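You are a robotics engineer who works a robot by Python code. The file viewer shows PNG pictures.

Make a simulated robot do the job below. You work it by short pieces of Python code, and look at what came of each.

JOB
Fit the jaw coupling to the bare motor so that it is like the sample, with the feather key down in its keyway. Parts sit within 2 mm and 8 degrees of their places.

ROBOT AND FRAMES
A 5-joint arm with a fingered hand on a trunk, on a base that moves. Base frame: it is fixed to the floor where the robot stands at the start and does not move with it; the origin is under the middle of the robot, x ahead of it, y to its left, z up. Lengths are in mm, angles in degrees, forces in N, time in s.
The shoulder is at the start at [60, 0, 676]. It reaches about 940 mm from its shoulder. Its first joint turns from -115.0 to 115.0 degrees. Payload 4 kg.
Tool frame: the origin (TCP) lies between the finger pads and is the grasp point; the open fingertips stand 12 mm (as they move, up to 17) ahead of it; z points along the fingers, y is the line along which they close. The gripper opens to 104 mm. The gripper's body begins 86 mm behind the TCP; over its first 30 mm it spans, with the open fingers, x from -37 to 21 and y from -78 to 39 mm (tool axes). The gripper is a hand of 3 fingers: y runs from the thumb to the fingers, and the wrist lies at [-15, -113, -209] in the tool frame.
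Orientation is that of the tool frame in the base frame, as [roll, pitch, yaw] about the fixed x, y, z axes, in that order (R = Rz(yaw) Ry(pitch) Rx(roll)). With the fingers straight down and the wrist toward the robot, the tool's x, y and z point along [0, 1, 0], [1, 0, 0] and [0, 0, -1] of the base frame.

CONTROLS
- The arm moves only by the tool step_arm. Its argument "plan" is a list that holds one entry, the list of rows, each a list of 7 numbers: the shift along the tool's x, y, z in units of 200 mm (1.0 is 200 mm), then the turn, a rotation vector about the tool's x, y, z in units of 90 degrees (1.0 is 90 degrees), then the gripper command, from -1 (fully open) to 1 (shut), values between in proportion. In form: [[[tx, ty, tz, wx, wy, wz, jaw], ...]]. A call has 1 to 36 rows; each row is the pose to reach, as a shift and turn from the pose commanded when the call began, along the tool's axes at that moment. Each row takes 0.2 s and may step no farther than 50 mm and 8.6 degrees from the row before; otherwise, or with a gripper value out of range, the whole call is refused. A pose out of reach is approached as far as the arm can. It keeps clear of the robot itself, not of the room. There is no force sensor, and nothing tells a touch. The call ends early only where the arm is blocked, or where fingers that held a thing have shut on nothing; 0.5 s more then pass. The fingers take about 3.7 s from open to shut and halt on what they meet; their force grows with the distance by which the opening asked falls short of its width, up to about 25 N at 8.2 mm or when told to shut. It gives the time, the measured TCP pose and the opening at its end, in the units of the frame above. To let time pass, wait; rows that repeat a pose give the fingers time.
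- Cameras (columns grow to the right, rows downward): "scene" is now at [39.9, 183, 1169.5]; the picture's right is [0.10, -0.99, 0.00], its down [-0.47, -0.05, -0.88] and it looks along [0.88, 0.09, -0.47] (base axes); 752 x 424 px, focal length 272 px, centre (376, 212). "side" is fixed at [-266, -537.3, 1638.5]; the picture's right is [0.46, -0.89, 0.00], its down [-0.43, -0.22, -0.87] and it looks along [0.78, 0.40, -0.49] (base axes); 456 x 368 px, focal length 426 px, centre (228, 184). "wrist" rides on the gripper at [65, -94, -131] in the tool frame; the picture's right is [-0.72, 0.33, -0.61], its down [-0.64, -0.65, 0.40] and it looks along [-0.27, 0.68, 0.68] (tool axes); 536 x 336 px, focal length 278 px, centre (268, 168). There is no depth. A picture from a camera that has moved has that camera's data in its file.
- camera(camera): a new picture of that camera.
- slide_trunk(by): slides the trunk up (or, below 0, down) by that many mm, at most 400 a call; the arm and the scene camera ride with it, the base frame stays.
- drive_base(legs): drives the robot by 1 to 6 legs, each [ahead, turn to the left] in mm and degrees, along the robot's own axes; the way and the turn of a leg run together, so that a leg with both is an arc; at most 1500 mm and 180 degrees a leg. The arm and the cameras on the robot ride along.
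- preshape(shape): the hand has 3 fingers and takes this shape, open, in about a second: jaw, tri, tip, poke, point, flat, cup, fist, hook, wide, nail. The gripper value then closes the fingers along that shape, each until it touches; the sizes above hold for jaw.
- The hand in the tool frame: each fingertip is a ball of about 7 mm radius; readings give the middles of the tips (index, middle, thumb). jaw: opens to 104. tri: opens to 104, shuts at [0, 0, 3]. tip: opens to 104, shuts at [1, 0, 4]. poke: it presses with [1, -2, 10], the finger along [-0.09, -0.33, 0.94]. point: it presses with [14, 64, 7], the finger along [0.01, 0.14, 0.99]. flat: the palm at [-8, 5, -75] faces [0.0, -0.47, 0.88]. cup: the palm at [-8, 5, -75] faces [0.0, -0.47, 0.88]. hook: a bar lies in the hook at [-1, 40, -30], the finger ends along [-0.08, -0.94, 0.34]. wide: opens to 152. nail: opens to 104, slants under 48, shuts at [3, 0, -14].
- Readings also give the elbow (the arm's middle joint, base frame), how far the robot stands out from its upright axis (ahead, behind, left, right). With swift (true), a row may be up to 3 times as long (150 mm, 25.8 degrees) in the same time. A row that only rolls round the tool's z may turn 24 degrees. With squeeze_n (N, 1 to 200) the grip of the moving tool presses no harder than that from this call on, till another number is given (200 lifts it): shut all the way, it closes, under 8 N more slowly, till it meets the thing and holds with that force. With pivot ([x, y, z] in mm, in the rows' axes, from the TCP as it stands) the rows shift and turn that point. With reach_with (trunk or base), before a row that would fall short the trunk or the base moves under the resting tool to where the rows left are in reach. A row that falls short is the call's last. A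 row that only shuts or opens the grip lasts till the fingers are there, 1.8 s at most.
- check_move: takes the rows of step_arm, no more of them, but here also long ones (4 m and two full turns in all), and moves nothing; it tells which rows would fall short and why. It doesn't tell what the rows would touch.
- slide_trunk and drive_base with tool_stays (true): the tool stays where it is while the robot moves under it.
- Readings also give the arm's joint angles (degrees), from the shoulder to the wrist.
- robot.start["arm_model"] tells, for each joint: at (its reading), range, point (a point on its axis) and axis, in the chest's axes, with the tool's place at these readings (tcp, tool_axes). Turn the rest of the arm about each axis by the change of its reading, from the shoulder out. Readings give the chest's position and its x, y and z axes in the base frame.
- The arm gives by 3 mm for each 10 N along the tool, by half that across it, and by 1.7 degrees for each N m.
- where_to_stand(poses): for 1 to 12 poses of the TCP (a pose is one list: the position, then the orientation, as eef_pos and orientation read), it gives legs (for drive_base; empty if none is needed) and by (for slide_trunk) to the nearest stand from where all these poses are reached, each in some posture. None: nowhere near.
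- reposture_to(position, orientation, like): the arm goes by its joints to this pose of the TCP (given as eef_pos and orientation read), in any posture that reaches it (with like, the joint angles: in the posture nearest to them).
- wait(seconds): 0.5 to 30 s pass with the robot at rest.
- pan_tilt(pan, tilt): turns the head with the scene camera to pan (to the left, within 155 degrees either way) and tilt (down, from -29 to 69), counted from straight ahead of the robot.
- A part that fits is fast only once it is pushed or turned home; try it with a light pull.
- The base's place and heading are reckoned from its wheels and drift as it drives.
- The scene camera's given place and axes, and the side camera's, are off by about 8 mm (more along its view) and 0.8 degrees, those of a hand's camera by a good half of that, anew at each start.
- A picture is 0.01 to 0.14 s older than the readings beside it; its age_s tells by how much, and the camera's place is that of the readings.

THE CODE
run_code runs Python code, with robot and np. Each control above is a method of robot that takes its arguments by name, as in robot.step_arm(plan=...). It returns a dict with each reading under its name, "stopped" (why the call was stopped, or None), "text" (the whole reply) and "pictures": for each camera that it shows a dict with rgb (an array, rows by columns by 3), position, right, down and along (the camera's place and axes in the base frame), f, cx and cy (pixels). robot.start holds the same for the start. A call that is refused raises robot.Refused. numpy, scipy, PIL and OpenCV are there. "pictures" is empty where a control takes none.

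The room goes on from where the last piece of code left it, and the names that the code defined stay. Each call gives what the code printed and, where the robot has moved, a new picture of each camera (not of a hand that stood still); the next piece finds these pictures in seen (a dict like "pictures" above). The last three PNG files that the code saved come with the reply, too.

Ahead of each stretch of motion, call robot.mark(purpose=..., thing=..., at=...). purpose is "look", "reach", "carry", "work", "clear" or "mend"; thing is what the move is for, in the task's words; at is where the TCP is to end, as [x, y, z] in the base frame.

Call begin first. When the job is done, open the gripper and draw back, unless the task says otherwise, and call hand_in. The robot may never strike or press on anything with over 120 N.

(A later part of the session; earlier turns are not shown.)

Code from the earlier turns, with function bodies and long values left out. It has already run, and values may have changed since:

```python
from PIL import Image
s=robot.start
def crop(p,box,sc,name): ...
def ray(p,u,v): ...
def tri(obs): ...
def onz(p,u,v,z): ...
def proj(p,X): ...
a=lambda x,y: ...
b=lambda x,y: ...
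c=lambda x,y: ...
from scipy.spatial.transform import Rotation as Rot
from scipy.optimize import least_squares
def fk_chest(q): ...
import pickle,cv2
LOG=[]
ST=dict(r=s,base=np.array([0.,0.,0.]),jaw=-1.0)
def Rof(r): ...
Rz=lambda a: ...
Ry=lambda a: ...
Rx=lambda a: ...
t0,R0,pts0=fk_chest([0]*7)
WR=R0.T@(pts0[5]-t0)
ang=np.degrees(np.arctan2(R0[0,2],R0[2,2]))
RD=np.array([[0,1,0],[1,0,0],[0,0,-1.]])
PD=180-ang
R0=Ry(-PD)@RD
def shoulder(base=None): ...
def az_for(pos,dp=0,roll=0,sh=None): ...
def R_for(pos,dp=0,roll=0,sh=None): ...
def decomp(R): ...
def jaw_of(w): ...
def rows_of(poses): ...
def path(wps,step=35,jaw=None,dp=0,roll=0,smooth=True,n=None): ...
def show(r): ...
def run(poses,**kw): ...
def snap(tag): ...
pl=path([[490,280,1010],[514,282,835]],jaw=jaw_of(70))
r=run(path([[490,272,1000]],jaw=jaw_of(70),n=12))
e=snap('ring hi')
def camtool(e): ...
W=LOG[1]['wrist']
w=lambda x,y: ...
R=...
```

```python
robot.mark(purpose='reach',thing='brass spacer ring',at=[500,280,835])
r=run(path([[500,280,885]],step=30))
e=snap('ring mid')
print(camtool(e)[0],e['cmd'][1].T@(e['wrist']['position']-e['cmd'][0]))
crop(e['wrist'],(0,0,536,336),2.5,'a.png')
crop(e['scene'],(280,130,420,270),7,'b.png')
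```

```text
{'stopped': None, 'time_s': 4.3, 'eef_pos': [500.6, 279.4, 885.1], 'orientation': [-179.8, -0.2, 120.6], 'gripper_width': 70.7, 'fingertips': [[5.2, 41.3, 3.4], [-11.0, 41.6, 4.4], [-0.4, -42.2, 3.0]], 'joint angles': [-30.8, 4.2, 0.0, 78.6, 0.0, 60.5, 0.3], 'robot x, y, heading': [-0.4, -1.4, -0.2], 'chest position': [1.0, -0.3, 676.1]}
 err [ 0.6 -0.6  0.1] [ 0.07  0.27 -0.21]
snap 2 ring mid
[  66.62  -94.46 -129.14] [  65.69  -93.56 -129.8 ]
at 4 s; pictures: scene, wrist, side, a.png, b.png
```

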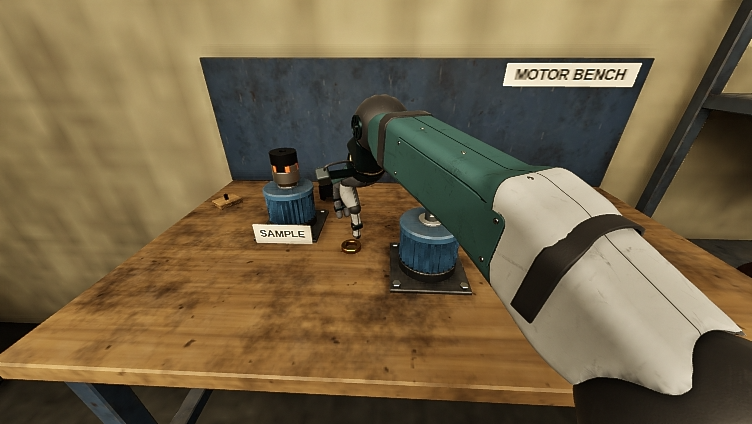

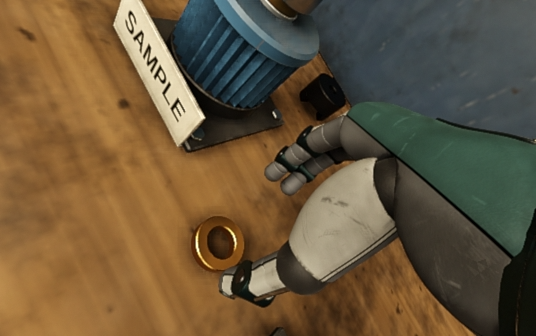

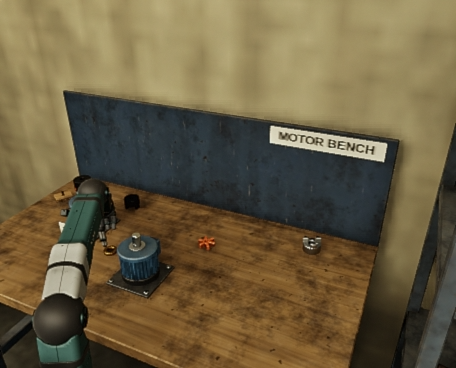

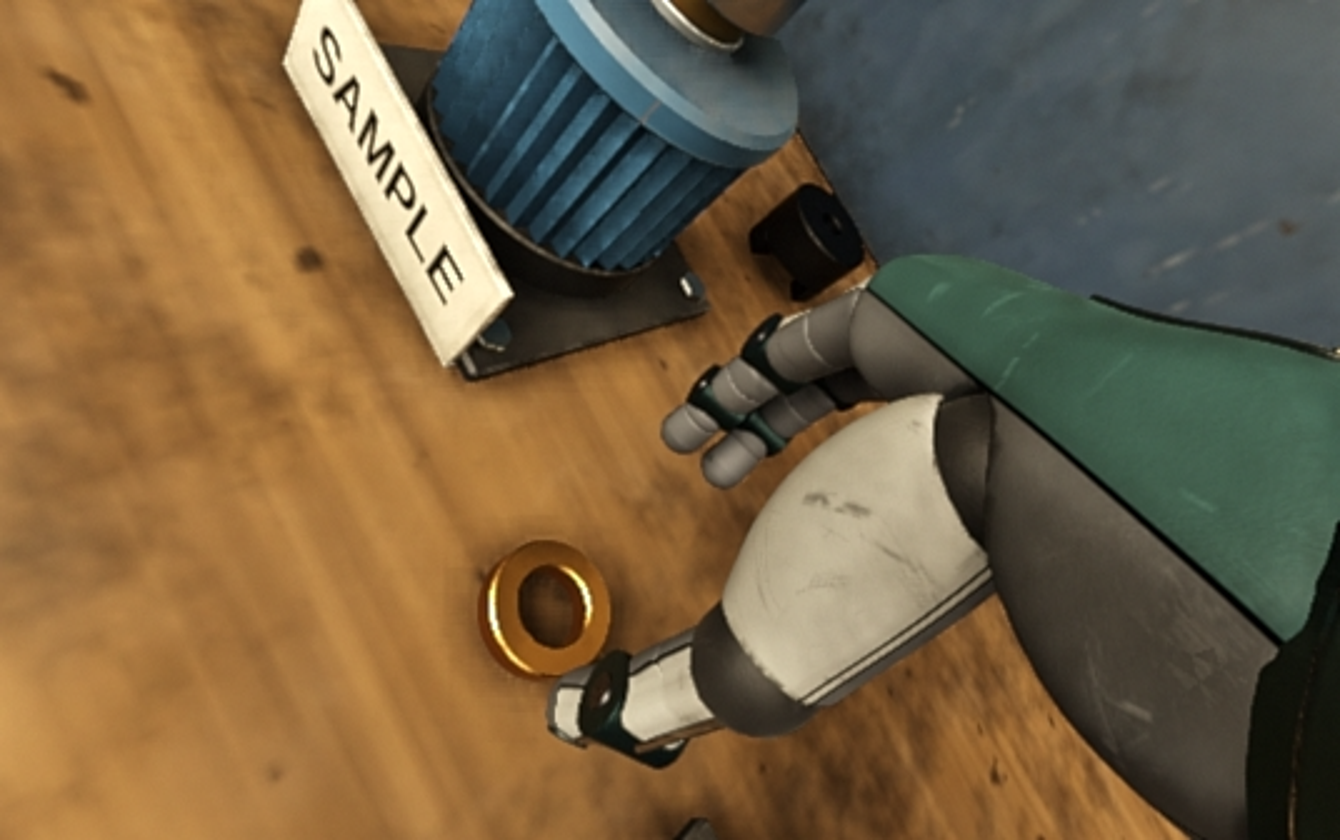

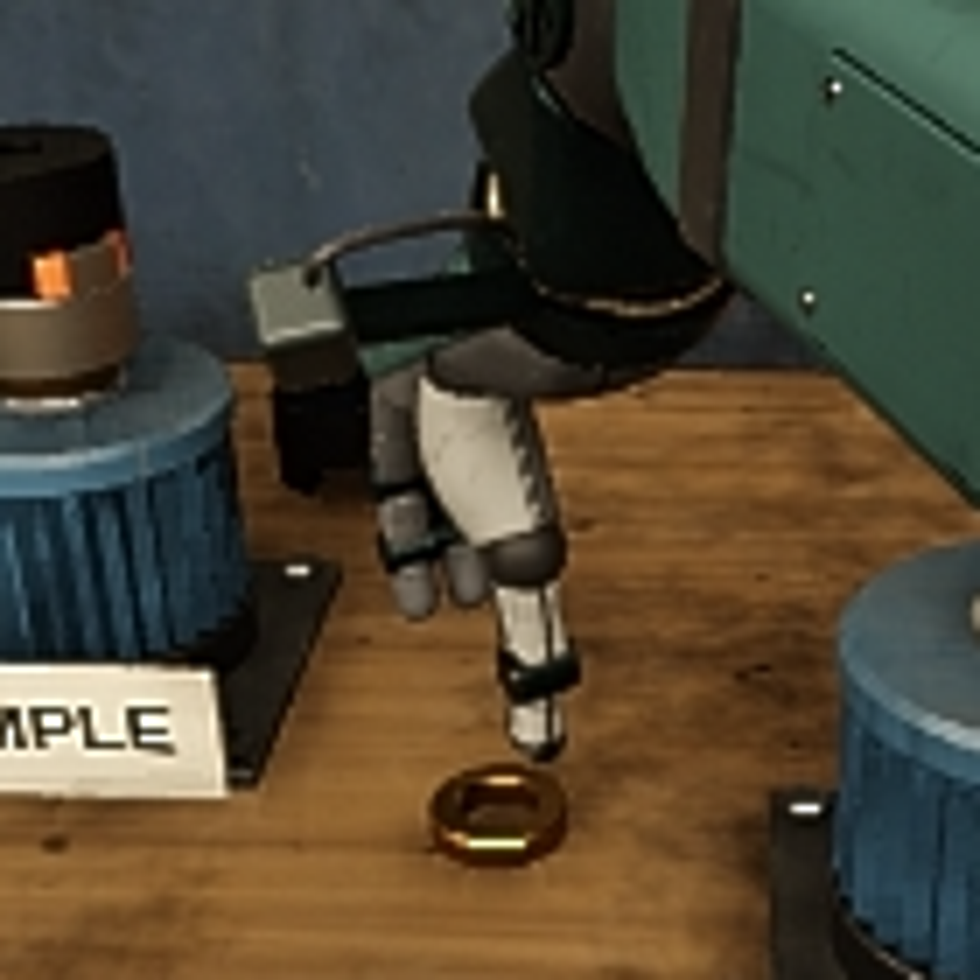

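```python
from scipy import ndimage as ndi
HE_t=np.array([65.6,-94.2,-130.8]);HE_R=Rot.from_matrix([camtool(x)[1] for x in LOG]).mean().as_matrix()
CAL=dict(he=np.zeros(6),sc=np.zeros(6),sd=np.zeros(6),zt=822.,st={0:np.zeros(3)},dv={},ds={})
for x in LOG:x['st']=0
ST['st']=0
_snap=snap
def snap(tag):
    e=_snap(tag);e['st']=ST['st'];return e
rv=lambda v:cv2.Rodrigues(np.radians(np.asarray(v,float)))[0]
def st_T(e,C):
    d=C['st'].get(e['st'],np.zeros(3));R=rv([0,0,d[2]]);b=np.array([e['base'][0],e['base'][1],0.])
    return R,b-R@b+np.array([d[0],d[1],0])
def toolpose(i,C=None):
    C=C or CAL;e=LOG[i];p,R=e['cmd'];d=C['dv'].get(i,np.zeros(6));Rs,ts=st_T(e,C)
    return Rs@(p+d[:3])+ts,Rs@rv(d[3:])@R
def cam(kind,i,C=None):
    C=C or CAL;i=i%len(LOG);e=LOG[i];P_=e[kind]
    if kind=='wrist':
        p,R=toolpose(i,C);o=p+R@(HE_t+C['he'][:3]);M=R@HE_R@rv(C['he'][3:])
    else:
        M=np.array([P_['right'],P_['down'],P_['along']]).T;d=C['sc'] if kind=='scene' else C['sd']
        if kind=='scene': d=d+C['ds'].get(i,np.zeros(6))
        o=P_['position']+M@d[:3];M=M@rv(d[3:])
        if kind=='scene':
            Rs,ts=st_T(e,C);o=Rs@o+ts;M=Rs@M
    return dict(position=o,right=M[:,0],down=M[:,1],along=M[:,2],M=M,f=P_['f'],cx=P_['cx'],cy=P_['cy'],rgb=P_['rgb'])
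def backz(c_,uv,z):
    uv=np.asarray(uv,float);d=np.concatenate([(uv-[c_['cx'],c_['cy']])/c_['f'],np.ones(uv.shape[:-1]+(1,))],-1)@c_['M'].T
    return c_['position']+d*((z-c_['position'][2])/d[...,2])[...,None]
# pixel coordinates are continuous: pixel k spans k..k+1
EXC=[(505,281,38),(665,645,75),(677,28,50),(807,-275,60),(750,386,50)]
def woodmask(rgb):
    h=cv2.cvtColor(cv2.GaussianBlur(rgb.astype('uint8'),(0,0),1),cv2.COLOR_RGB2HSV).astype(int)
    m=(h[...,0]>=11)&(h[...,0]<=22)&(h[...,1]>110)&(h[...,2]>38)
    m=ndi.binary_opening(ndi.binary_closing(m,iterations=1,border_value=1),iterations=3)
    return ndi.binary_erosion(m,iterations=3,border_value=1)
def feat(g,m,s1=.9,s2=5):
    m=m.astype('float32');G=lambda x,s_:cv2.GaussianBlur(x,(0,0),s_)
    return (G(g*m,s1)/(G(m,s1)+1e-4)-G(g*m,s2)/(G(m,s2)+1e-4))*m
def match(A,B,srch=8,h=12,stepp=14,thr=.7):
    ca,cb=cam(*A),cam(*B);H,Wd=cb['rgb'].shape[:2]
    gb=np.log(cb['rgb'].astype('float32')[...,:2].mean(-1)+10);ga=np.log(ca['rgb'].astype('float32')[...,:2].mean(-1)+10)
    uv=np.stack(np.meshgrid((np.arange(Wd*3)+.5)/3,(np.arange(H*3)+.5)/3),-1)
    X=backz(cb,uv,CAL['zt']);q=(proj(ca,X)-.5).astype('float32')
    ok=((X-ca['position'])@ca['along']>10)&((X-cb['position'])@cb['along']>10)&(X[...,0]>255)&(X[...,0]<850)&(X[...,1]>-440)&(X[...,1]<700)
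    for x_,y_,r_ in EXC: ok&=np.hypot(X[...,0]-x_,X[...,1]-y_)>r_
    wa=cv2.resize(cv2.remap(ga,q[...,0],q[...,1],cv2.INTER_LINEAR),(Wd,H),interpolation=cv2.INTER_AREA)
    ma=cv2.resize(cv2.remap(woodmask(ca['rgb']).astype('float32'),q[...,0],q[...,1],cv2.INTER_LINEAR)*ok,(Wd,H),interpolation=cv2.INTER_AREA)>.99
    mb=woodmask(cb['rgb'])
    if srch<=3: ma=mb=ma&mb
    fa,fb=feat(wa,ma),feat(gb,mb);out=[]
    for y in range(h+srch,H-h-srch,stepp):
        for x in range(h+srch,Wd-h-srch,stepp):
            if ma[y-h:y+h+1,x-h:x+h+1].mean()<.99 or mb[y-h:y+h+1,x-h:x+h+1].mean()<.99: continue
            T=fa[y-h:y+h+1,x-h:x+h+1]
            if T.std()<.006: continue
            N=cv2.matchTemplate(fb[y-h-srch:y+h+srch+1,x-h-srch:x+h+srch+1],T,cv2.TM_CCOEFF_NORMED)
            j,i=np.unravel_index(N.argmax(),N.shape)
            if N[j,i]<thr or min(i,j)==0 or max(i,j)==2*srch: continue
            g=np.array([N[j,i+1]-N[j,i-1],N[j+1,i]-N[j-1,i]])/2
            xy=(N[j+1,i+1]+N[j-1,i-1]-N[j+1,i-1]-N[j-1,i+1])/4
            Hs=-np.array([[N[j,i+1]+N[j,i-1]-2*N[j,i],xy],[xy,N[j+1,i]+N[j-1,i]-2*N[j,i]]])
            ev,V=np.linalg.eigh(Hs)
            if ev[0]<.008: continue
            d=np.linalg.solve(Hs,g)
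            if np.abs(d).max()>1: continue
            sig=np.sqrt(.12**2+(1-N[j,i]+.01)/ev/12)
            pa=proj(ca,backz(cb,[x+.5,y+.5],CAL['zt']))
            out.append(np.r_[pa,x+.5+i-srch+d[0],y+.5+j-srch+d[1],(V.T/sig[:,None]).ravel()])
    return np.array(out).reshape(-1,8)
MT={};PTS={};TOOLOBS=[]
def solve(free=None,glob=True,verbose=True):
    views=set(v for k in MT for v in k)|set((o[0],o[1]) for l in PTS.values() for o in l)|set((o[0],o[1]) for o in TOOLOBS)
    blocks=[]
    if glob: blocks+=[('he',None,np.array([3,3,3,.4,.4,.4])),('sc',None,np.array([8,8,12,.8,.8,.8])),('sd',None,np.array([8,8,12,.8,.8,.8])),('zt',None,np.array([1e5]))]
    for k,i in sorted(views):
        if free is not None and i not in free: continue
        if k=='wrist': blocks.append(('dv',i,np.array([.4,.4,.4,.1,.1,.1])*LOG[i].get('loose',1)))
        if k=='scene' and i>0: blocks.append(('ds',i,np.array([.7,.7,.7,.15,.15,.15])))
    for st in sorted(set(LOG[i]['st'] for k,i in views if free is None or i in free)):
        if st: blocks.append(('st',st,np.array([20,20,2.])))
    def get(k,i,n): return np.atleast_1d(CAL[k] if i is None else CAL[k].get(i,np.zeros(n))).astype(float)
    x0=np.concatenate([get(k,i,len(sg)) for k,i,sg in blocks]);SG=np.concatenate([b_[2] for b_ in blocks])
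    def unpack(x):
        C={k:(dict(v) if isinstance(v,dict) else v) for k,v in CAL.items()};n=0
        for k,i,sg in blocks:
            v=x[n:n+len(sg)].copy();n+=len(sg)
            if k=='zt':C[k]=v[0]
            elif i is None:C[k]=v
            else:C[k][i]=v
        return C
    use={k:m for k,m in MT.items() if len(m) and (glob or free is None or k[0][1] in free or k[1][1] in free)}
    def res(x,parts=False):
        C=unpack(x);cs={v:cam(*v,C) for v in views};o={'prior':x/SG}
        for (A,B),m in use.items():
            d=proj(cs[B],backz(cs[A],m[:,:2],C['zt']))-m[:,2:4]
            z=np.einsum('nij,nj->ni',m[:,4:].reshape(-1,2,2),d).ravel()
            o[A,B]=np.sign(z)*np.sqrt(4*np.log1p(z*z/4))*.6
        for n,l in PTS.items():
            X=tri([(cs[k,i],u,v) for k,i,u,v,_ in l])[0]
            o[n]=np.concatenate([(proj(cs[k,i],X)-[u,v])/sg for k,i,u,v,sg in l])
        for n,(k,i,Xt,u,v,sg) in enumerate(TOOLOBS):
            p,R=toolpose(i,C);o['tool',n]=(proj(cs[k,i],p+R@np.array(Xt))-[u,v])/sg
        return o if parts else np.concatenate(list(o.values()))
    sol=least_squares(res,x0,x_scale=np.minimum(SG,5),max_nfev=30);CAL.update(unpack(sol.x))
    if verbose:
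        sd=np.sqrt(np.diag(np.linalg.inv(sol.jac.T@sol.jac)));n=0
        for k,i,sg in blocks:
            if verbose>1 or k not in('dv','ds') or i>=len(LOG)-3: print(k,i,sol.x[n:n+len(sg)],'+-',sd[n:n+len(sg)])
            n+=len(sg)
        if verbose>1: print({str(k):(len(v)//2,round(float(np.sqrt(np.mean(v**2))),2)) for k,v in res(sol.x,True).items()})
w1=lambda x,y:('wrist',1,x/2.5,y/2.5,.7);w2=lambda x,y:('wrist',2,x/2.5,y/2.5,.7)
sa=lambda x,y:('scene',0,200+x/6,130+y/6,.7);sb=lambda x,y:('scene',0,370+x/5,170+y/5,.7);sc_=lambda x,y:('side',0,40+x/4,160+y/4,.7)
PTS.update(ring=[w1(432,636),w2(552,606),sa(906,690),sc_(281,357)],samp=[w1(632,69),sa(496,127),sc_(169,72)],sp1=[w1(260,388),w2(310,259),sa(526,723)],sp2=[w1(86,278),w2(68,86),sa(300,793)],shaft=[sb(316,152),sc_(384,298)],spider=[sb(442,203),sc_(667,325)],key=[sa(154,385),sc_(91,126)])
for n,l in PTS.items():
    if l[1][0]=='wrist':print(n,tri([(cam(k,i),u,v) for k,i,u,v,_ in l[:2]]))
solve(verbose=2)
for n,l in PTS.items(): print(n,tri([(cam(k,i),u,v) for k,i,u,v,_ in l]))
def ov(c_,box,sc,name,curves=[],pts=[],gamma=1):
    a_=(255*(c_['rgb']/255.)**gamma).astype('uint8')
    im=np.array(Image.fromarray(a_).crop(box).resize((int((box[2]-box[0])*sc),int((box[3]-box[1])*sc)),Image.BICUBIC))
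    cols=[(0,255,0),(255,0,255),(0,255,255),(255,0,0),(255,255,0),(80,120,255)]
    for k,cv_ in enumerate(curves):
        q=(proj(c_,cv_)-box[:2])*sc-.5;cv2.polylines(im,[np.round(q*16).astype('int32')],False,cols[k%6],1,cv2.LINE_AA,4)
    for k,p_ in enumerate(pts):
        q=(proj(c_,p_)-box[:2])*sc-.5;cv2.drawMarker(im,tuple(int(round(t)) for t in q),cols[k%6],cv2.MARKER_CROSS,10,1)
    if name: Image.fromarray(im).save(name)
    return im
def circ(c_,r_,R=np.eye(3),a0=0,a1=360):
    t=np.radians(np.linspace(a0,a1,73));return np.asarray(c_,float)+np.stack([r_*np.cos(t),r_*np.sin(t),0*t],-1)@R.T
def ball(c_,X,r_=7):
    d=X-c_['position'];d/=np.linalg.norm(d);u=np.cross(d,[0,0,1]);u/=np.linalg.norm(u);return circ(X,r_,np.array([u,np.cross(d,u),d]).T)
def tips(i):
    p,R=toolpose(i%len(LOG));return [p+R@np.array(t) for t in LOG[i]['r']['fingertips']]
cw=cam('wrist',2);ov(cw,(180,140,340,320),6,'a.png',[ball(cw,t) for t in tips(2)],tips(2))
cs=cam('scene',2);_=ov(cs,(320,190,380,260),14,'b.png',[ball(cs,t) for t in tips(2)],tips(2))
```

```text
ring (array([508.37, 279.49, 817.91]), array([0.3, 0.3]))
sp1 (array([485.06, 412.63, 813.7 ]), array([0.6, 0.6]))
sp2 (array([440.58, 473.89, 813.75]), array([0.5, 0.5]))
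he None [-0.08  0.15 -0.6  -0.1  -0.2  -0.07] +- [2.88 2.9  2.88 0.34 0.3  0.32]
sc None [-0.38  3.93  0.82 -0.84  0.4   0.08] +- [5.44 4.88 5.53 0.47 0.54 0.35]
sd None [ 0.6   0.52  0.89  0.27 -0.23  0.09] +- [ 7.32  6.95 10.38  0.33  0.33  0.41]
zt None [-0.] +- [100000.]
dv 1 [-0.15  0.01 -0.01 -0.    0.03  0.02] +- [0.38 0.38 0.39 0.1  0.1  0.09]
dv 2 [ 0.16 -0.01  0.02 -0.   -0.01 -0.01] +- [0.38 0.38 0.39 0.1  0.1  0.09]
{'prior': (15, 0.29), 'ring': (4, 0.19), 'samp': (3, 0.16), 'sp1': (3, 0.23), 'sp2': (3, 0.16), 'shaft': (2, 0.09), 'spider': (2, 0.04), 'key': (2, 0.34)}
ring (array([504.64, 279.49, 823.55]), array([0.2, 0.2, 0. , 0.1]))
samp (array([ 582.17,  431.55, 1000.11]), array([0.2, 0.2, 0.4]))
sp1 (array([483.34, 411.62, 815.47]), array([0.3, 0.2, 0.1]))
sp2 (array([439.14, 472.28, 815.52]), array([0.2, 0.1, 0.2]))
shaft (array([458.25, 124.51, 960.06]), array([0.2, 0.2]))
spider (array([669.04,  28.45, 831.08]), array([0.1, 0.1]))
key (array([676.63, 657.69, 844.31]), array([1., 1.]))
at 4 s; pictures: a.png, b.png
```

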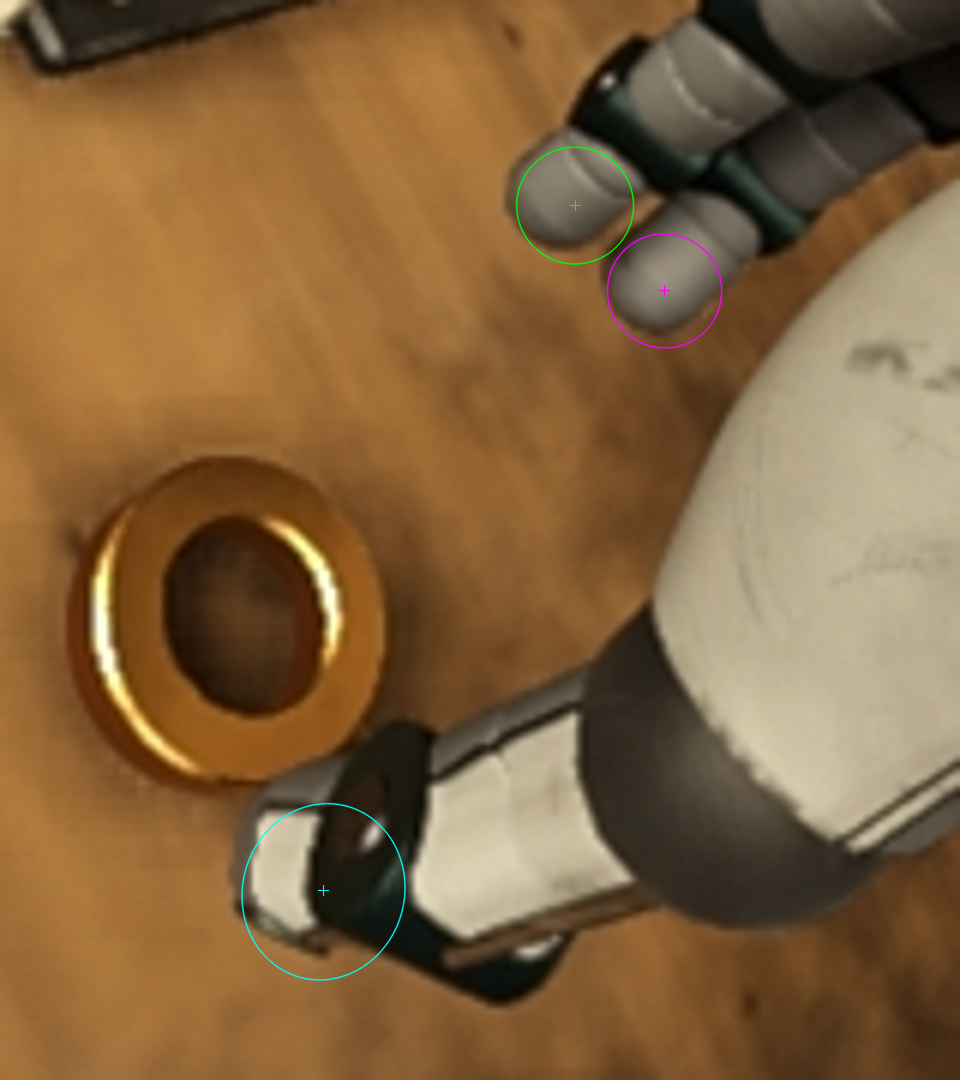

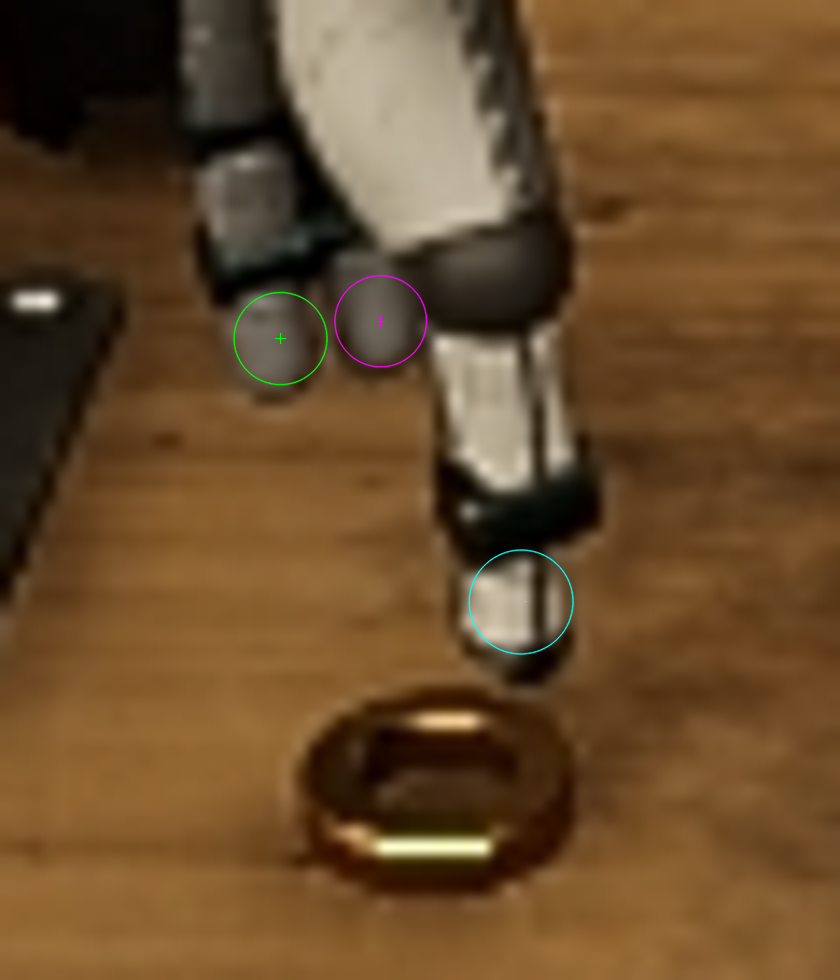

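```python
CAL['zt']=815.5
TOOLOBS[:]=[('wrist',2,[5.7,41.6,3.6],180+563/6,140+189/6,1.2),('wrist',2,[-11,41.7,4.1],180+658/6,140+277/6,1.2),
 ('scene',2,[5.7,41.6,3.6],320+272/14,190+352/14,.7),('scene',2,[-11,41.7,4.1],320+379/14,190+331/14,.7),('scene',2,[-.3,-42.4,2.8],320+518/14,190+627/14,1.)]
pairs=[(('wrist',2),('wrist',1)),(('wrist',1),('scene',0)),(('wrist',2),('scene',0)),(('scene',0),('side',0)),(('scene',0),('wrist',0))]
LOG[0]['loose']=2
for it,sr in enumerate([8,3]):
    for A,B in pairs: MT[A,B]=match(A,B,srch=sr,h=10 if B[0]!='wrist' else 14);print(A,B,len(MT[A,B]))
    solve(verbose=2*it)
for n,l in PTS.items(): print(n,tri([(cam(k,i),u,v) for k,i,u,v,_ in l]))
zt=CAL['zt']
rc=backz(cam('wrist',2),[180+245/6,140+615/6],zt+8);print(rc)
def ringm(rc,h=8,ro=20,ri=12): return [circ(rc,ro),circ(rc,ri),circ(rc-[0,0,h],ro),circ(rc-[0,0,h],ri)]
ov(cam('wrist',2),(185,208,255,278),14,'a.png',ringm(rc));ov(cam('wrist',1),(141,226,201,286),14,'b.png',ringm(rc));_=ov(cam('scene',0),(335,232,367,260),28,'c.png',ringm(rc))
```

```text
('wrist', 2) ('wrist', 1) 94
('wrist', 1) ('scene', 0) 8
('wrist', 2) ('scene', 0) 3
('scene', 0) ('side', 0) 90
('scene', 0) ('wrist', 0) 15
('wrist', 2) ('wrist', 1) 81
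('wrist', 1) ('scene', 0) 10
('wrist', 2) ('scene', 0) 3
('scene', 0) ('side', 0) 90
('scene', 0) ('wrist', 0) 18
he None [ 0.9  -3.32 -2.93 -0.25  0.17 -0.05] +- [0.84 1.58 1.32 0.18 0.17 0.18]
sc None [ 2.6   4.84  0.38 -0.61  0.2   0.02] +- [1.83 1.1  2.16 0.07 0.19 0.12]
sd None [ 0.48  1.73  2.41  0.36 -0.28  0.26] +- [4.31 2.93 4.92 0.1  0.21 0.14]
zt None [818.53] +- [1.67]
ds 2 [-0.03 -0.16  0.02  0.06 -0.01  0.  ] +- [0.66 0.66 0.7  0.1  0.1  0.15]
dv 0 [ 0.34 -0.47  0.22  0.02 -0.28 -0.1 ] +- [0.75 0.76 0.77 0.16 0.14 0.13]
dv 1 [-0.43  0.32 -0.04  0.01  0.08  0.05] +- [0.33 0.32 0.35 0.08 0.08 0.07]
dv 2 [ 0.35 -0.2   0.    0.02 -0.03 -0.07] +- [0.34 0.33 0.35 0.08 0.09 0.07]
{'prior': (21, 0.53), "(('wrist', 2), ('wrist', 1))": (81, 0.21), "(('wrist', 1), ('scene', 0))": (10, 0.25), "(('wrist', 2), ('scene', 0))": (3, 0.2), "(('scene', 0), ('side', 0))": (90, 0.2), "(('scene', 0), ('wrist', 0))": (18, 0.17), 'ring': (4, 0.38), 'samp': (3, 0.55), 'sp1': (3, 0.15), 'sp2': (3, 0.31), 'shaft': (2, 0.19), 'spider': (2, 0.05), 'key': (2, 0.1), "('tool', 0)": (1, 0.22), "('tool', 1)": (1, 0.19), "('tool', 2)": (1, 0.16), "('tool', 3)": (1, 0.15), "('tool', 4)": (1, 0.66)}
ring (array([501.16, 277.53, 828.49]), array([0.3, 0.4, 0.6, 0.7]))
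samp (array([ 581.38,  430.94, 1002.3 ]), array([0.7, 0.7, 1.3]))
sp1 (array([481.26, 409.39, 818.45]), array([0.2, 0. , 0.3]))
sp2 (array([437.47, 470.09, 818.07]), array([0.4, 0.1, 0.3]))
shaft (array([456.18, 123.82, 962.85]), array([0.4, 0.4]))
spider (array([666.73,  28.89, 834.44]), array([0.1, 0.1]))
key (array([677.94, 659.47, 846.21]), array([0.3, 0.3]))
[501.99 277.05 826.53]
at 4 s; pictures: a.png, b.png, c.png
```

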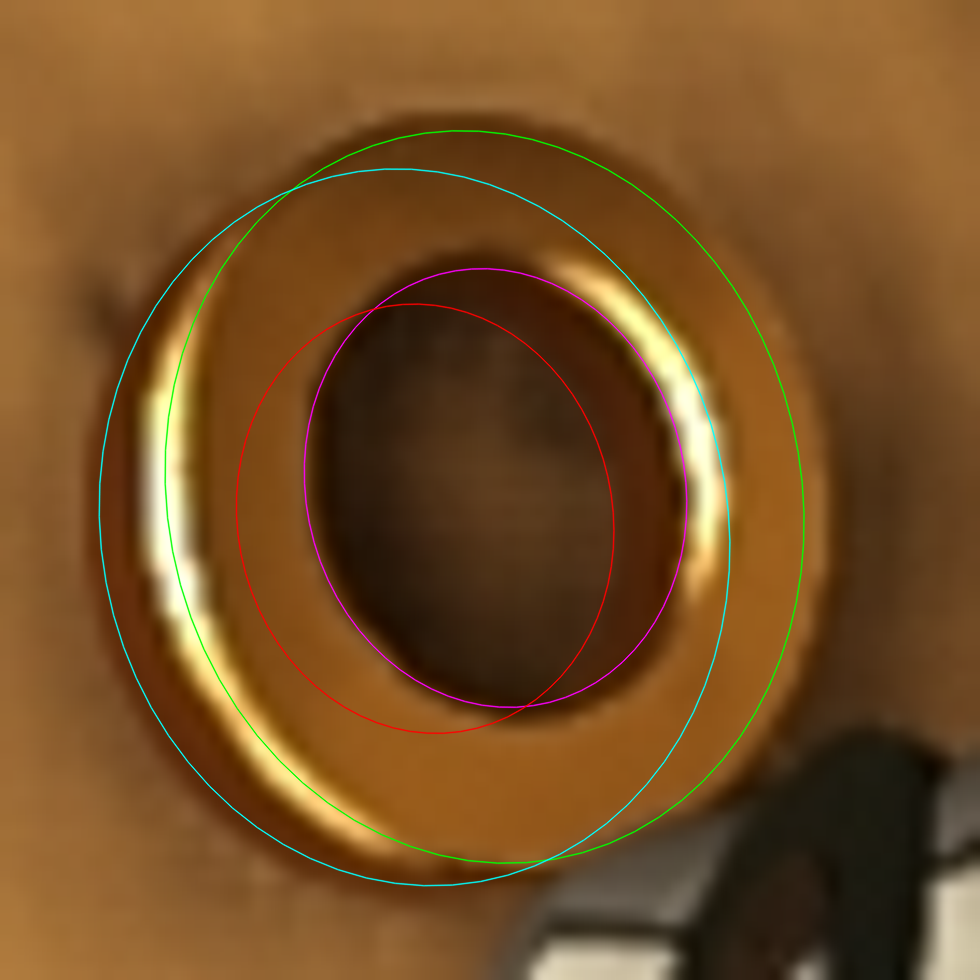

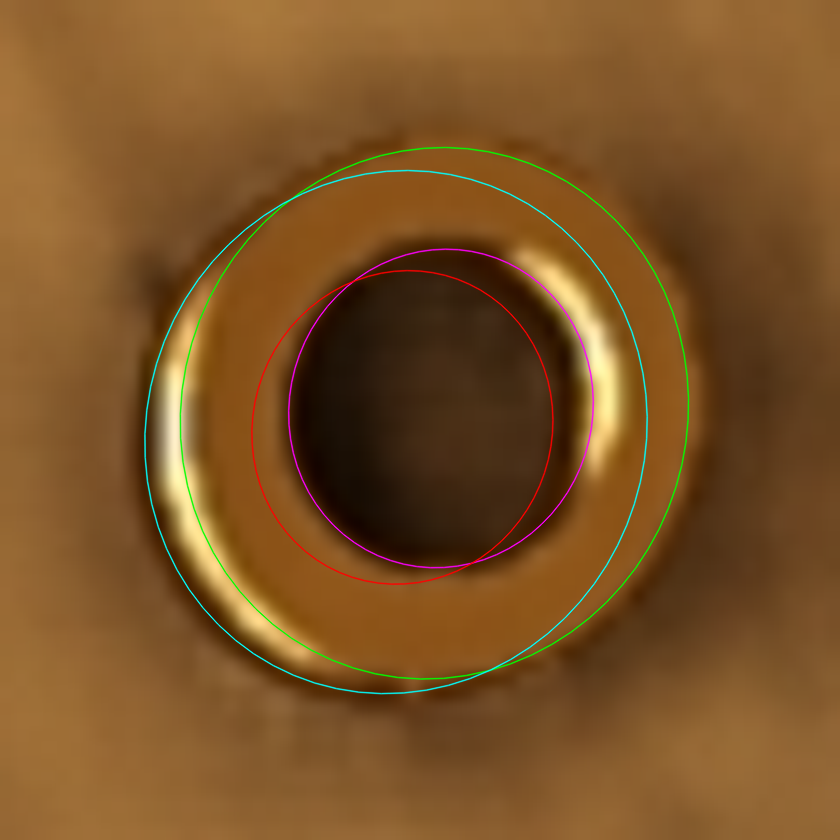

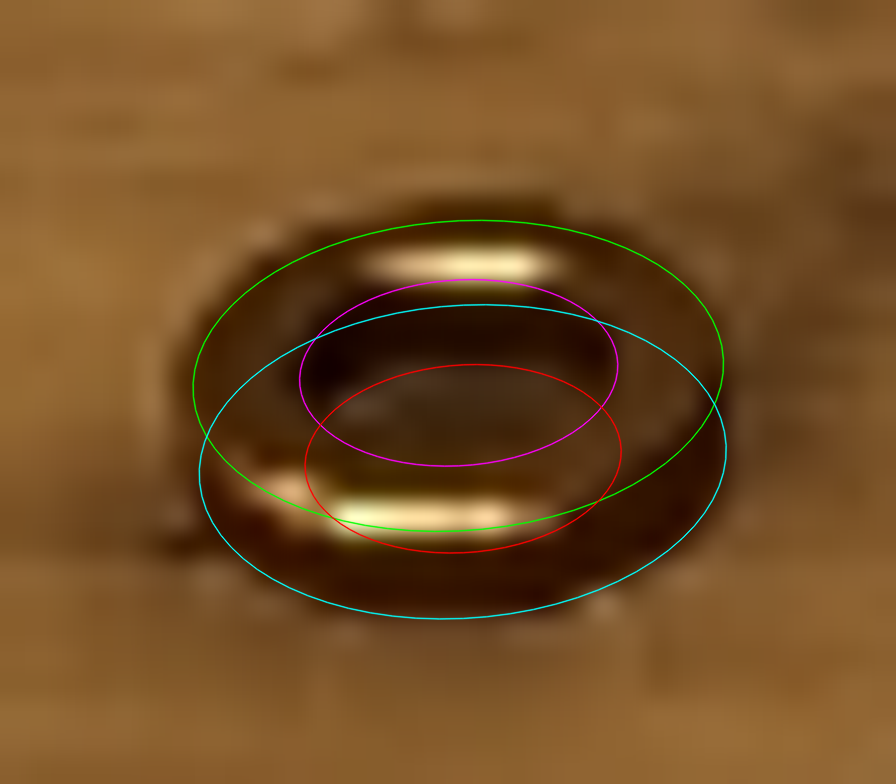

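```python
def tcp_for(X,off,dp=0,roll=0):
    """TCP (odometry frame) such that the tool point off lies at X"""
    p=np.array(X,float)
    for _ in range(4): p=np.array(X,float)-R_for(p,dp,roll)@np.array(off,float)
    return p
g=tcp_for([501.2,277.4,830.0],[-2,-.3,0])
robot.mark(purpose='reach',thing='brass spacer ring',at=list(map(float,g)))
r=run(path([g],jaw=jaw_of(56),n=5))
e=snap('ring low')
i=3
for B in [('wrist',2),('wrist',1),('scene',0)]: MT[('wrist',i),B]=match(('wrist',i),B,srch=5,h=12);print(len(MT[('wrist',i),B]))
solve()
rc=np.array([501.2,277.4,828.5])
cw=cam('wrist',3);ov(cw,(200,150,340,310),6,'a.png',[ball(cw,t) for t in tips(3)]+ringm(rc,10,21,12.5)[:2],tips(3))
cs=cam('scene',3);_=ov(cs,(320,205,380,275),14,'b.png',[ball(cs,t) for t in tips(3)],tips(3))
```

```text
{'stopped': None, 'time_s': 5.7, 'eef_pos': [500.8, 279.1, 832.8], 'orientation': [179.9, -0.1, 120.5], 'gripper_width': 55.0, 'fingertips': [[6.2, 35.0, 4.3], [-10.8, 35.3, 3.8], [0.5, -35.3, 3.4]], 'joint angles': [-30.7, 2.6, 0.0, 89.1, 0.0, 51.3, 0.2], 'robot x, y, heading': [-0.4, -1.4, -0.2], 'chest position': [0.8, -0.4, 676.2]}
 err [ 0.36 -0.17  2.8 ] [ 0.14 -0.04 -0.22]
snap 3 ring low
178
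65
2
he None [ 1.5  -3.04 -2.7  -0.3   0.33  0.13] +- [0.81 1.54 1.31 0.16 0.15 0.17]
sc None [ 1.19  6.1  -1.98 -0.63  0.36  0.12] +- [1.8  1.05 2.08 0.07 0.19 0.12]
sd None [ 1.3   2.98 -6.79  0.37 -0.16  0.37] +- [4.32 2.93 4.5  0.1  0.21 0.14]
zt None [815.34] +- [1.49]
ds 2 [-0.02 -0.23  0.03  0.09 -0.01  0.01] +- [0.66 0.66 0.7  0.1  0.1  0.15]
dv 1 [-0.59  0.31 -0.04 -0.01  0.14  0.06] +- [0.33 0.31 0.35 0.07 0.08 0.06]
dv 2 [ 0.4  -0.11 -1.08 -0.04  0.07 -0.07] +- [0.25 0.24 0.25 0.07 0.07 0.06]
dv 3 [ 0.26 -0.04  1.11  0.06 -0.19 -0.03] +- [0.29 0.28 0.31 0.07 0.07 0.06]
at 6 s; pictures: scene, wrist, side, a.png, b.png
```

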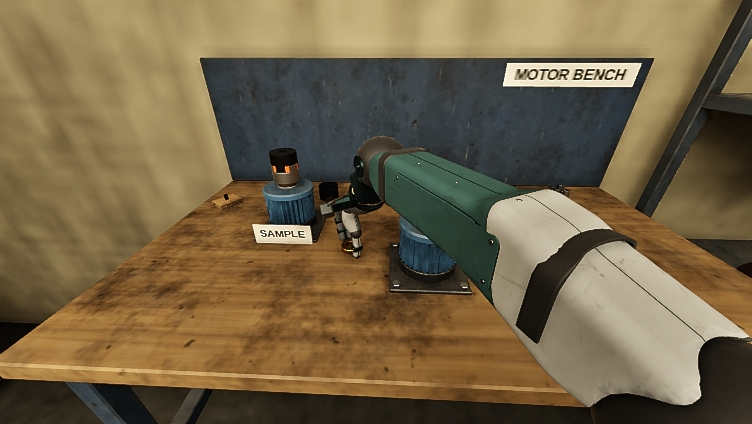

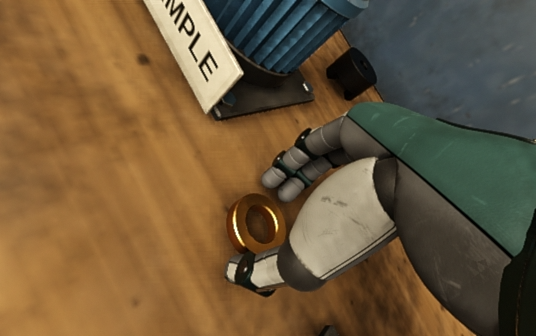

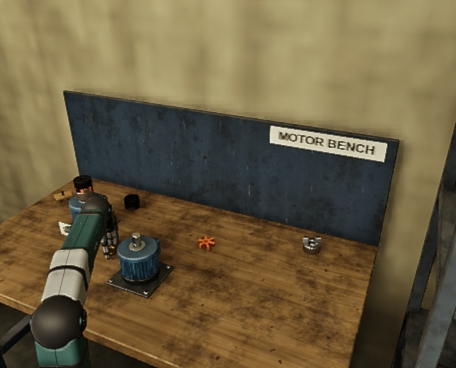

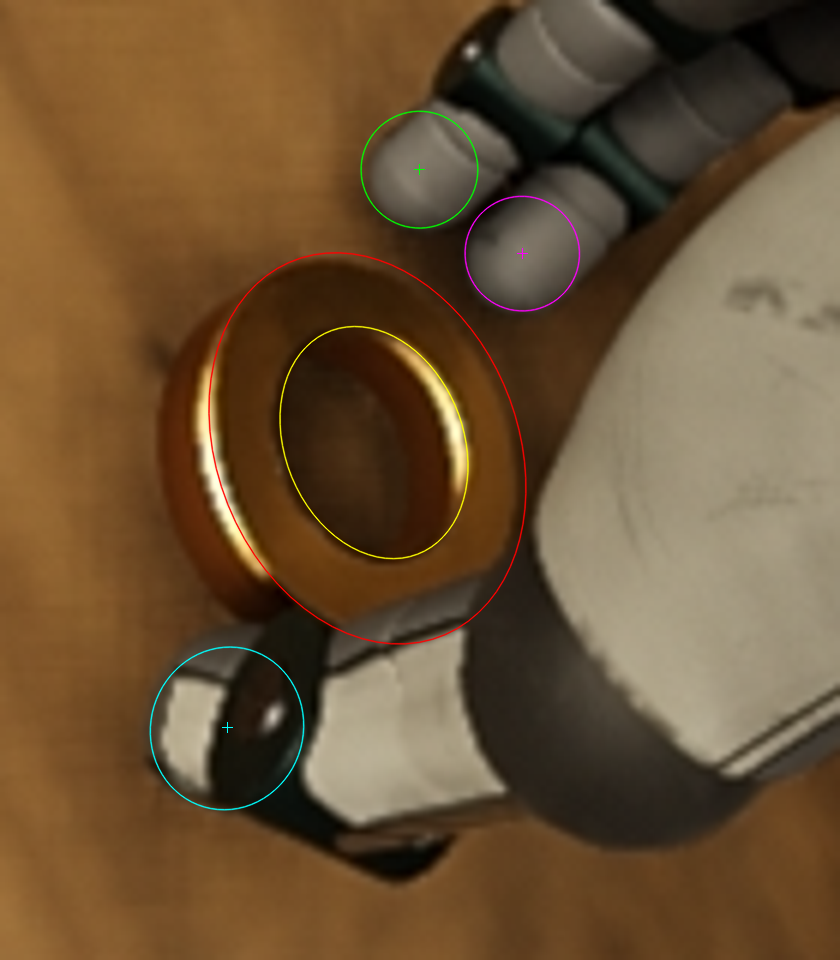

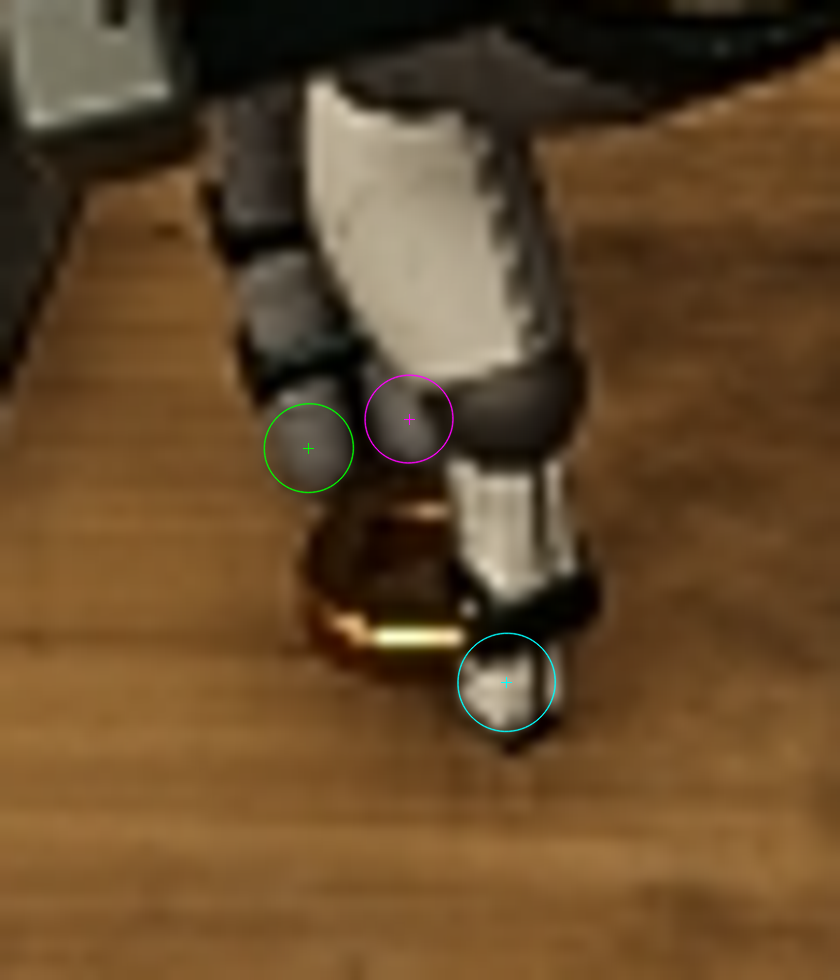

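```python
LOG[3]['cmd']=(LOG[3]['cmd'][0]+[0,0,2.8],LOG[3]['cmd'][1]);LOG[3]['loose']=3
solve()
p=ST['p']+[0,0,2.4]
r=run([(p,R_for(p),jaw_of(50)),(p,R_for(p),1.0)],squeeze_n=12)
e=snap('ring shut')
cw=cam('wrist',4);ov(cw,(200,150,340,310),6,'a.png',[ball(cw,t) for t in tips(4)]+ringm(rc,10,21,12.5)[:2],tips(4))
print(r['text'])
```

```text
he None [ 0.97 -3.46 -2.88 -0.23  0.2  -0.04] +- [0.83 1.57 1.32 0.17 0.16 0.18]
sc None [ 2.59  4.78  0.27 -0.61  0.2   0.03] +- [1.82 1.08 2.14 0.07 0.19 0.12]
sd None [ 0.5   1.82  2.33  0.37 -0.28  0.26] +- [4.29 2.92 4.8  0.1  0.21 0.14]
zt None [818.59] +- [1.62]
ds 2 [-0.03 -0.15  0.02  0.06 -0.01  0.  ] +- [0.66 0.66 0.7  0.1  0.1  0.15]
dv 1 [-0.46  0.31 -0.04  0.01  0.09  0.05] +- [0.33 0.32 0.35 0.08 0.08 0.07]
dv 2 [ 0.36 -0.18  0.01  0.01 -0.01 -0.07] +- [0.32 0.31 0.33 0.08 0.08 0.07]
dv 3 [ 0.24 -0.08 -0.05  0.14 -0.34 -0.03] +- [0.39 0.37 0.45 0.09 0.1  0.07]
{'stopped': None, 'time_s': 6.6, 'eef_pos': [500.7, 279.4, 833.0], 'orientation': [-179.7, -0.1, 120.6], 'gripper_width': 39.5, 'fingertips': [[5.9, 27.2, 4.2], [-11.5, 27.1, 2.6], [0.2, -24.3, 1.9]], 'joint angles': [-30.8, 2.7, 0.0, 88.8, 0.0, 51.7, 0.2], 'robot x, y, heading': [-0.4, -1.4, -0.2], 'chest position': [1.0, -0.3, 676.1]}
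 err [0.26 0.13 0.6 ] [-0.07  0.31 -0.12]
snap 4 ring shut
time_s: 6.6
eef_pos: [500.7, 279.4, 833.0]
orientation: [-179.7, -0.1, 120.6]
gripper_width: 39.5
shape: jaw
fingertips: [[5.9, 27.2, 4.2], [-11.5, 27.1, 2.6], [0.2, -24.3, 1.9]]
joint angles: [-30.8, 2.7, 0.0, 88.8, 0.0, 51.7, 0.2]
elbow: [108.5, 25.7, 1014.3]
joints allow a turn about the tool's z of: [0.0, 0.0]
trunk travel left (down, up): [-189.0, 801.0]
robot x, y, heading: [-0.4, -1.4, -0.2]
stands out: [565.0, 286.0, 326.0, 326.0]
chest position: [1.0, -0.3, 676.1]
chest axes: [[1.0, 0.0, 0.0], [0.0, 1.0, -0.0001], [0.0, 0.0001, 1.0]]
head pan, tilt: [5.7, 28.1]
at 7 s; pictures: scene, wrist, side, a.png
```

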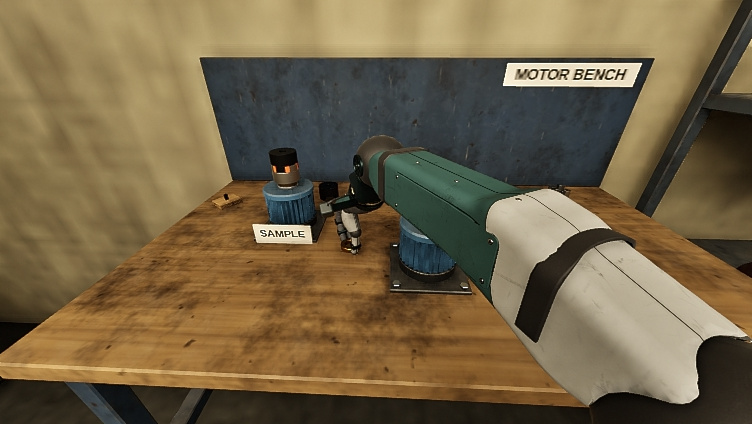

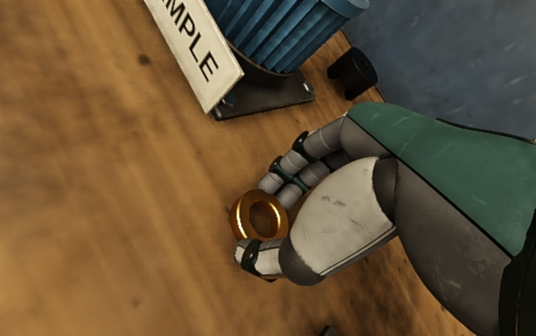

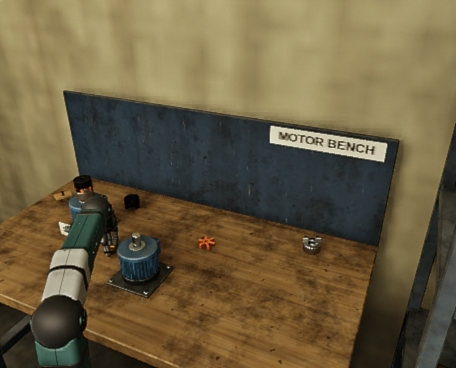

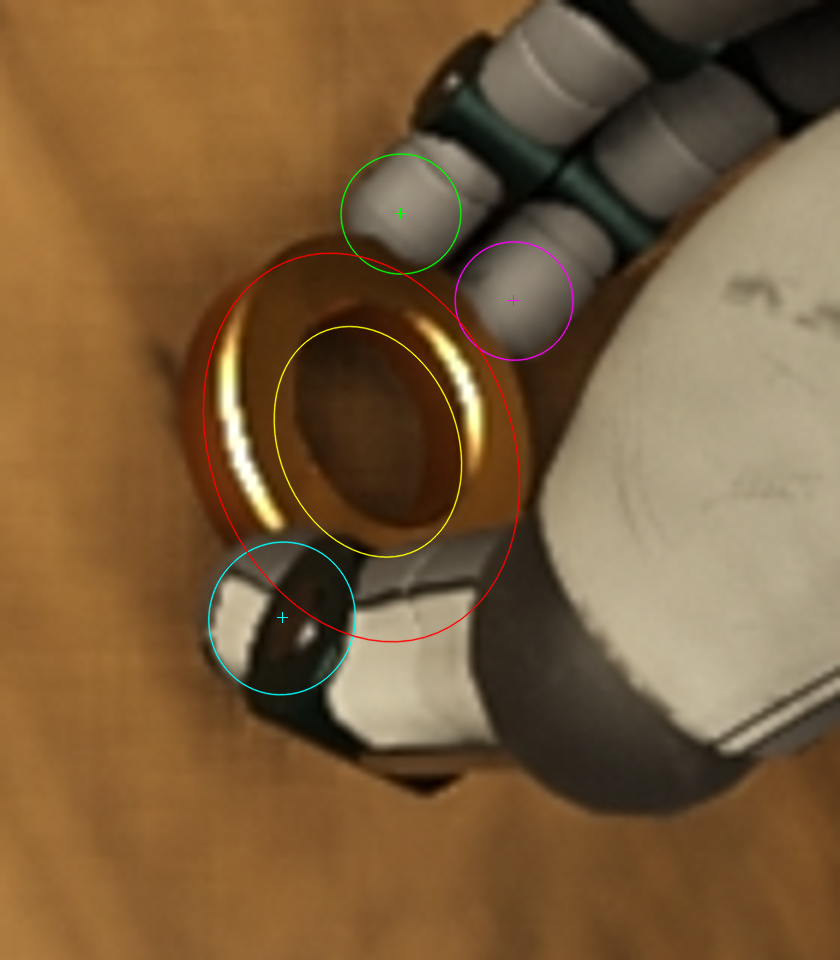

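```python
SH=np.array([456.2,123.8,962.9])
g=tcp_for([SH[0],SH[1],1025],[-2,3,0])
robot.mark(purpose='carry',thing='brass spacer ring',at=[float(g[0]),float(g[1]),942.])
p=ST['p']
r=run(path([p+[0,0,25]],n=3)+[],) if False else None
pl=path([p+[-5,-3,192],g],n=14)
r=run(pl)
e=snap('ring over shaft')
cw=cam('wrist',5);ov(cw,(150,150,310,310),6,'a.png')
cs=cam('scene',5);_=ov(cs,(400,150,480,240),11,'b.png')
```

```text
{'stopped': None, 'time_s': 9.9, 'eef_pos': [450.8, 126.8, 1025.0], 'orientation': [-179.7, 0.0, 105.8], 'gripper_width': 33.6, 'fingertips': [[4.5, 18.7, 2.2], [-10.8, 22.8, 3.6], [2.2, -15.4, 1.2]], 'joint angles': [-15.8, -3.7, 0.0, 62.3, 0.0, 84.6, 0.0], 'robot x, y, heading': [-0.4, -1.4, -0.2], 'chest position': [1.0, -0.3, 676.1]}
 err [-1.97  1.88  0.  ] [-0.08  0.29  0.26]
snap 5 ring over shaft
at 11 s; pictures: scene, wrist, side, a.png, b.png
```

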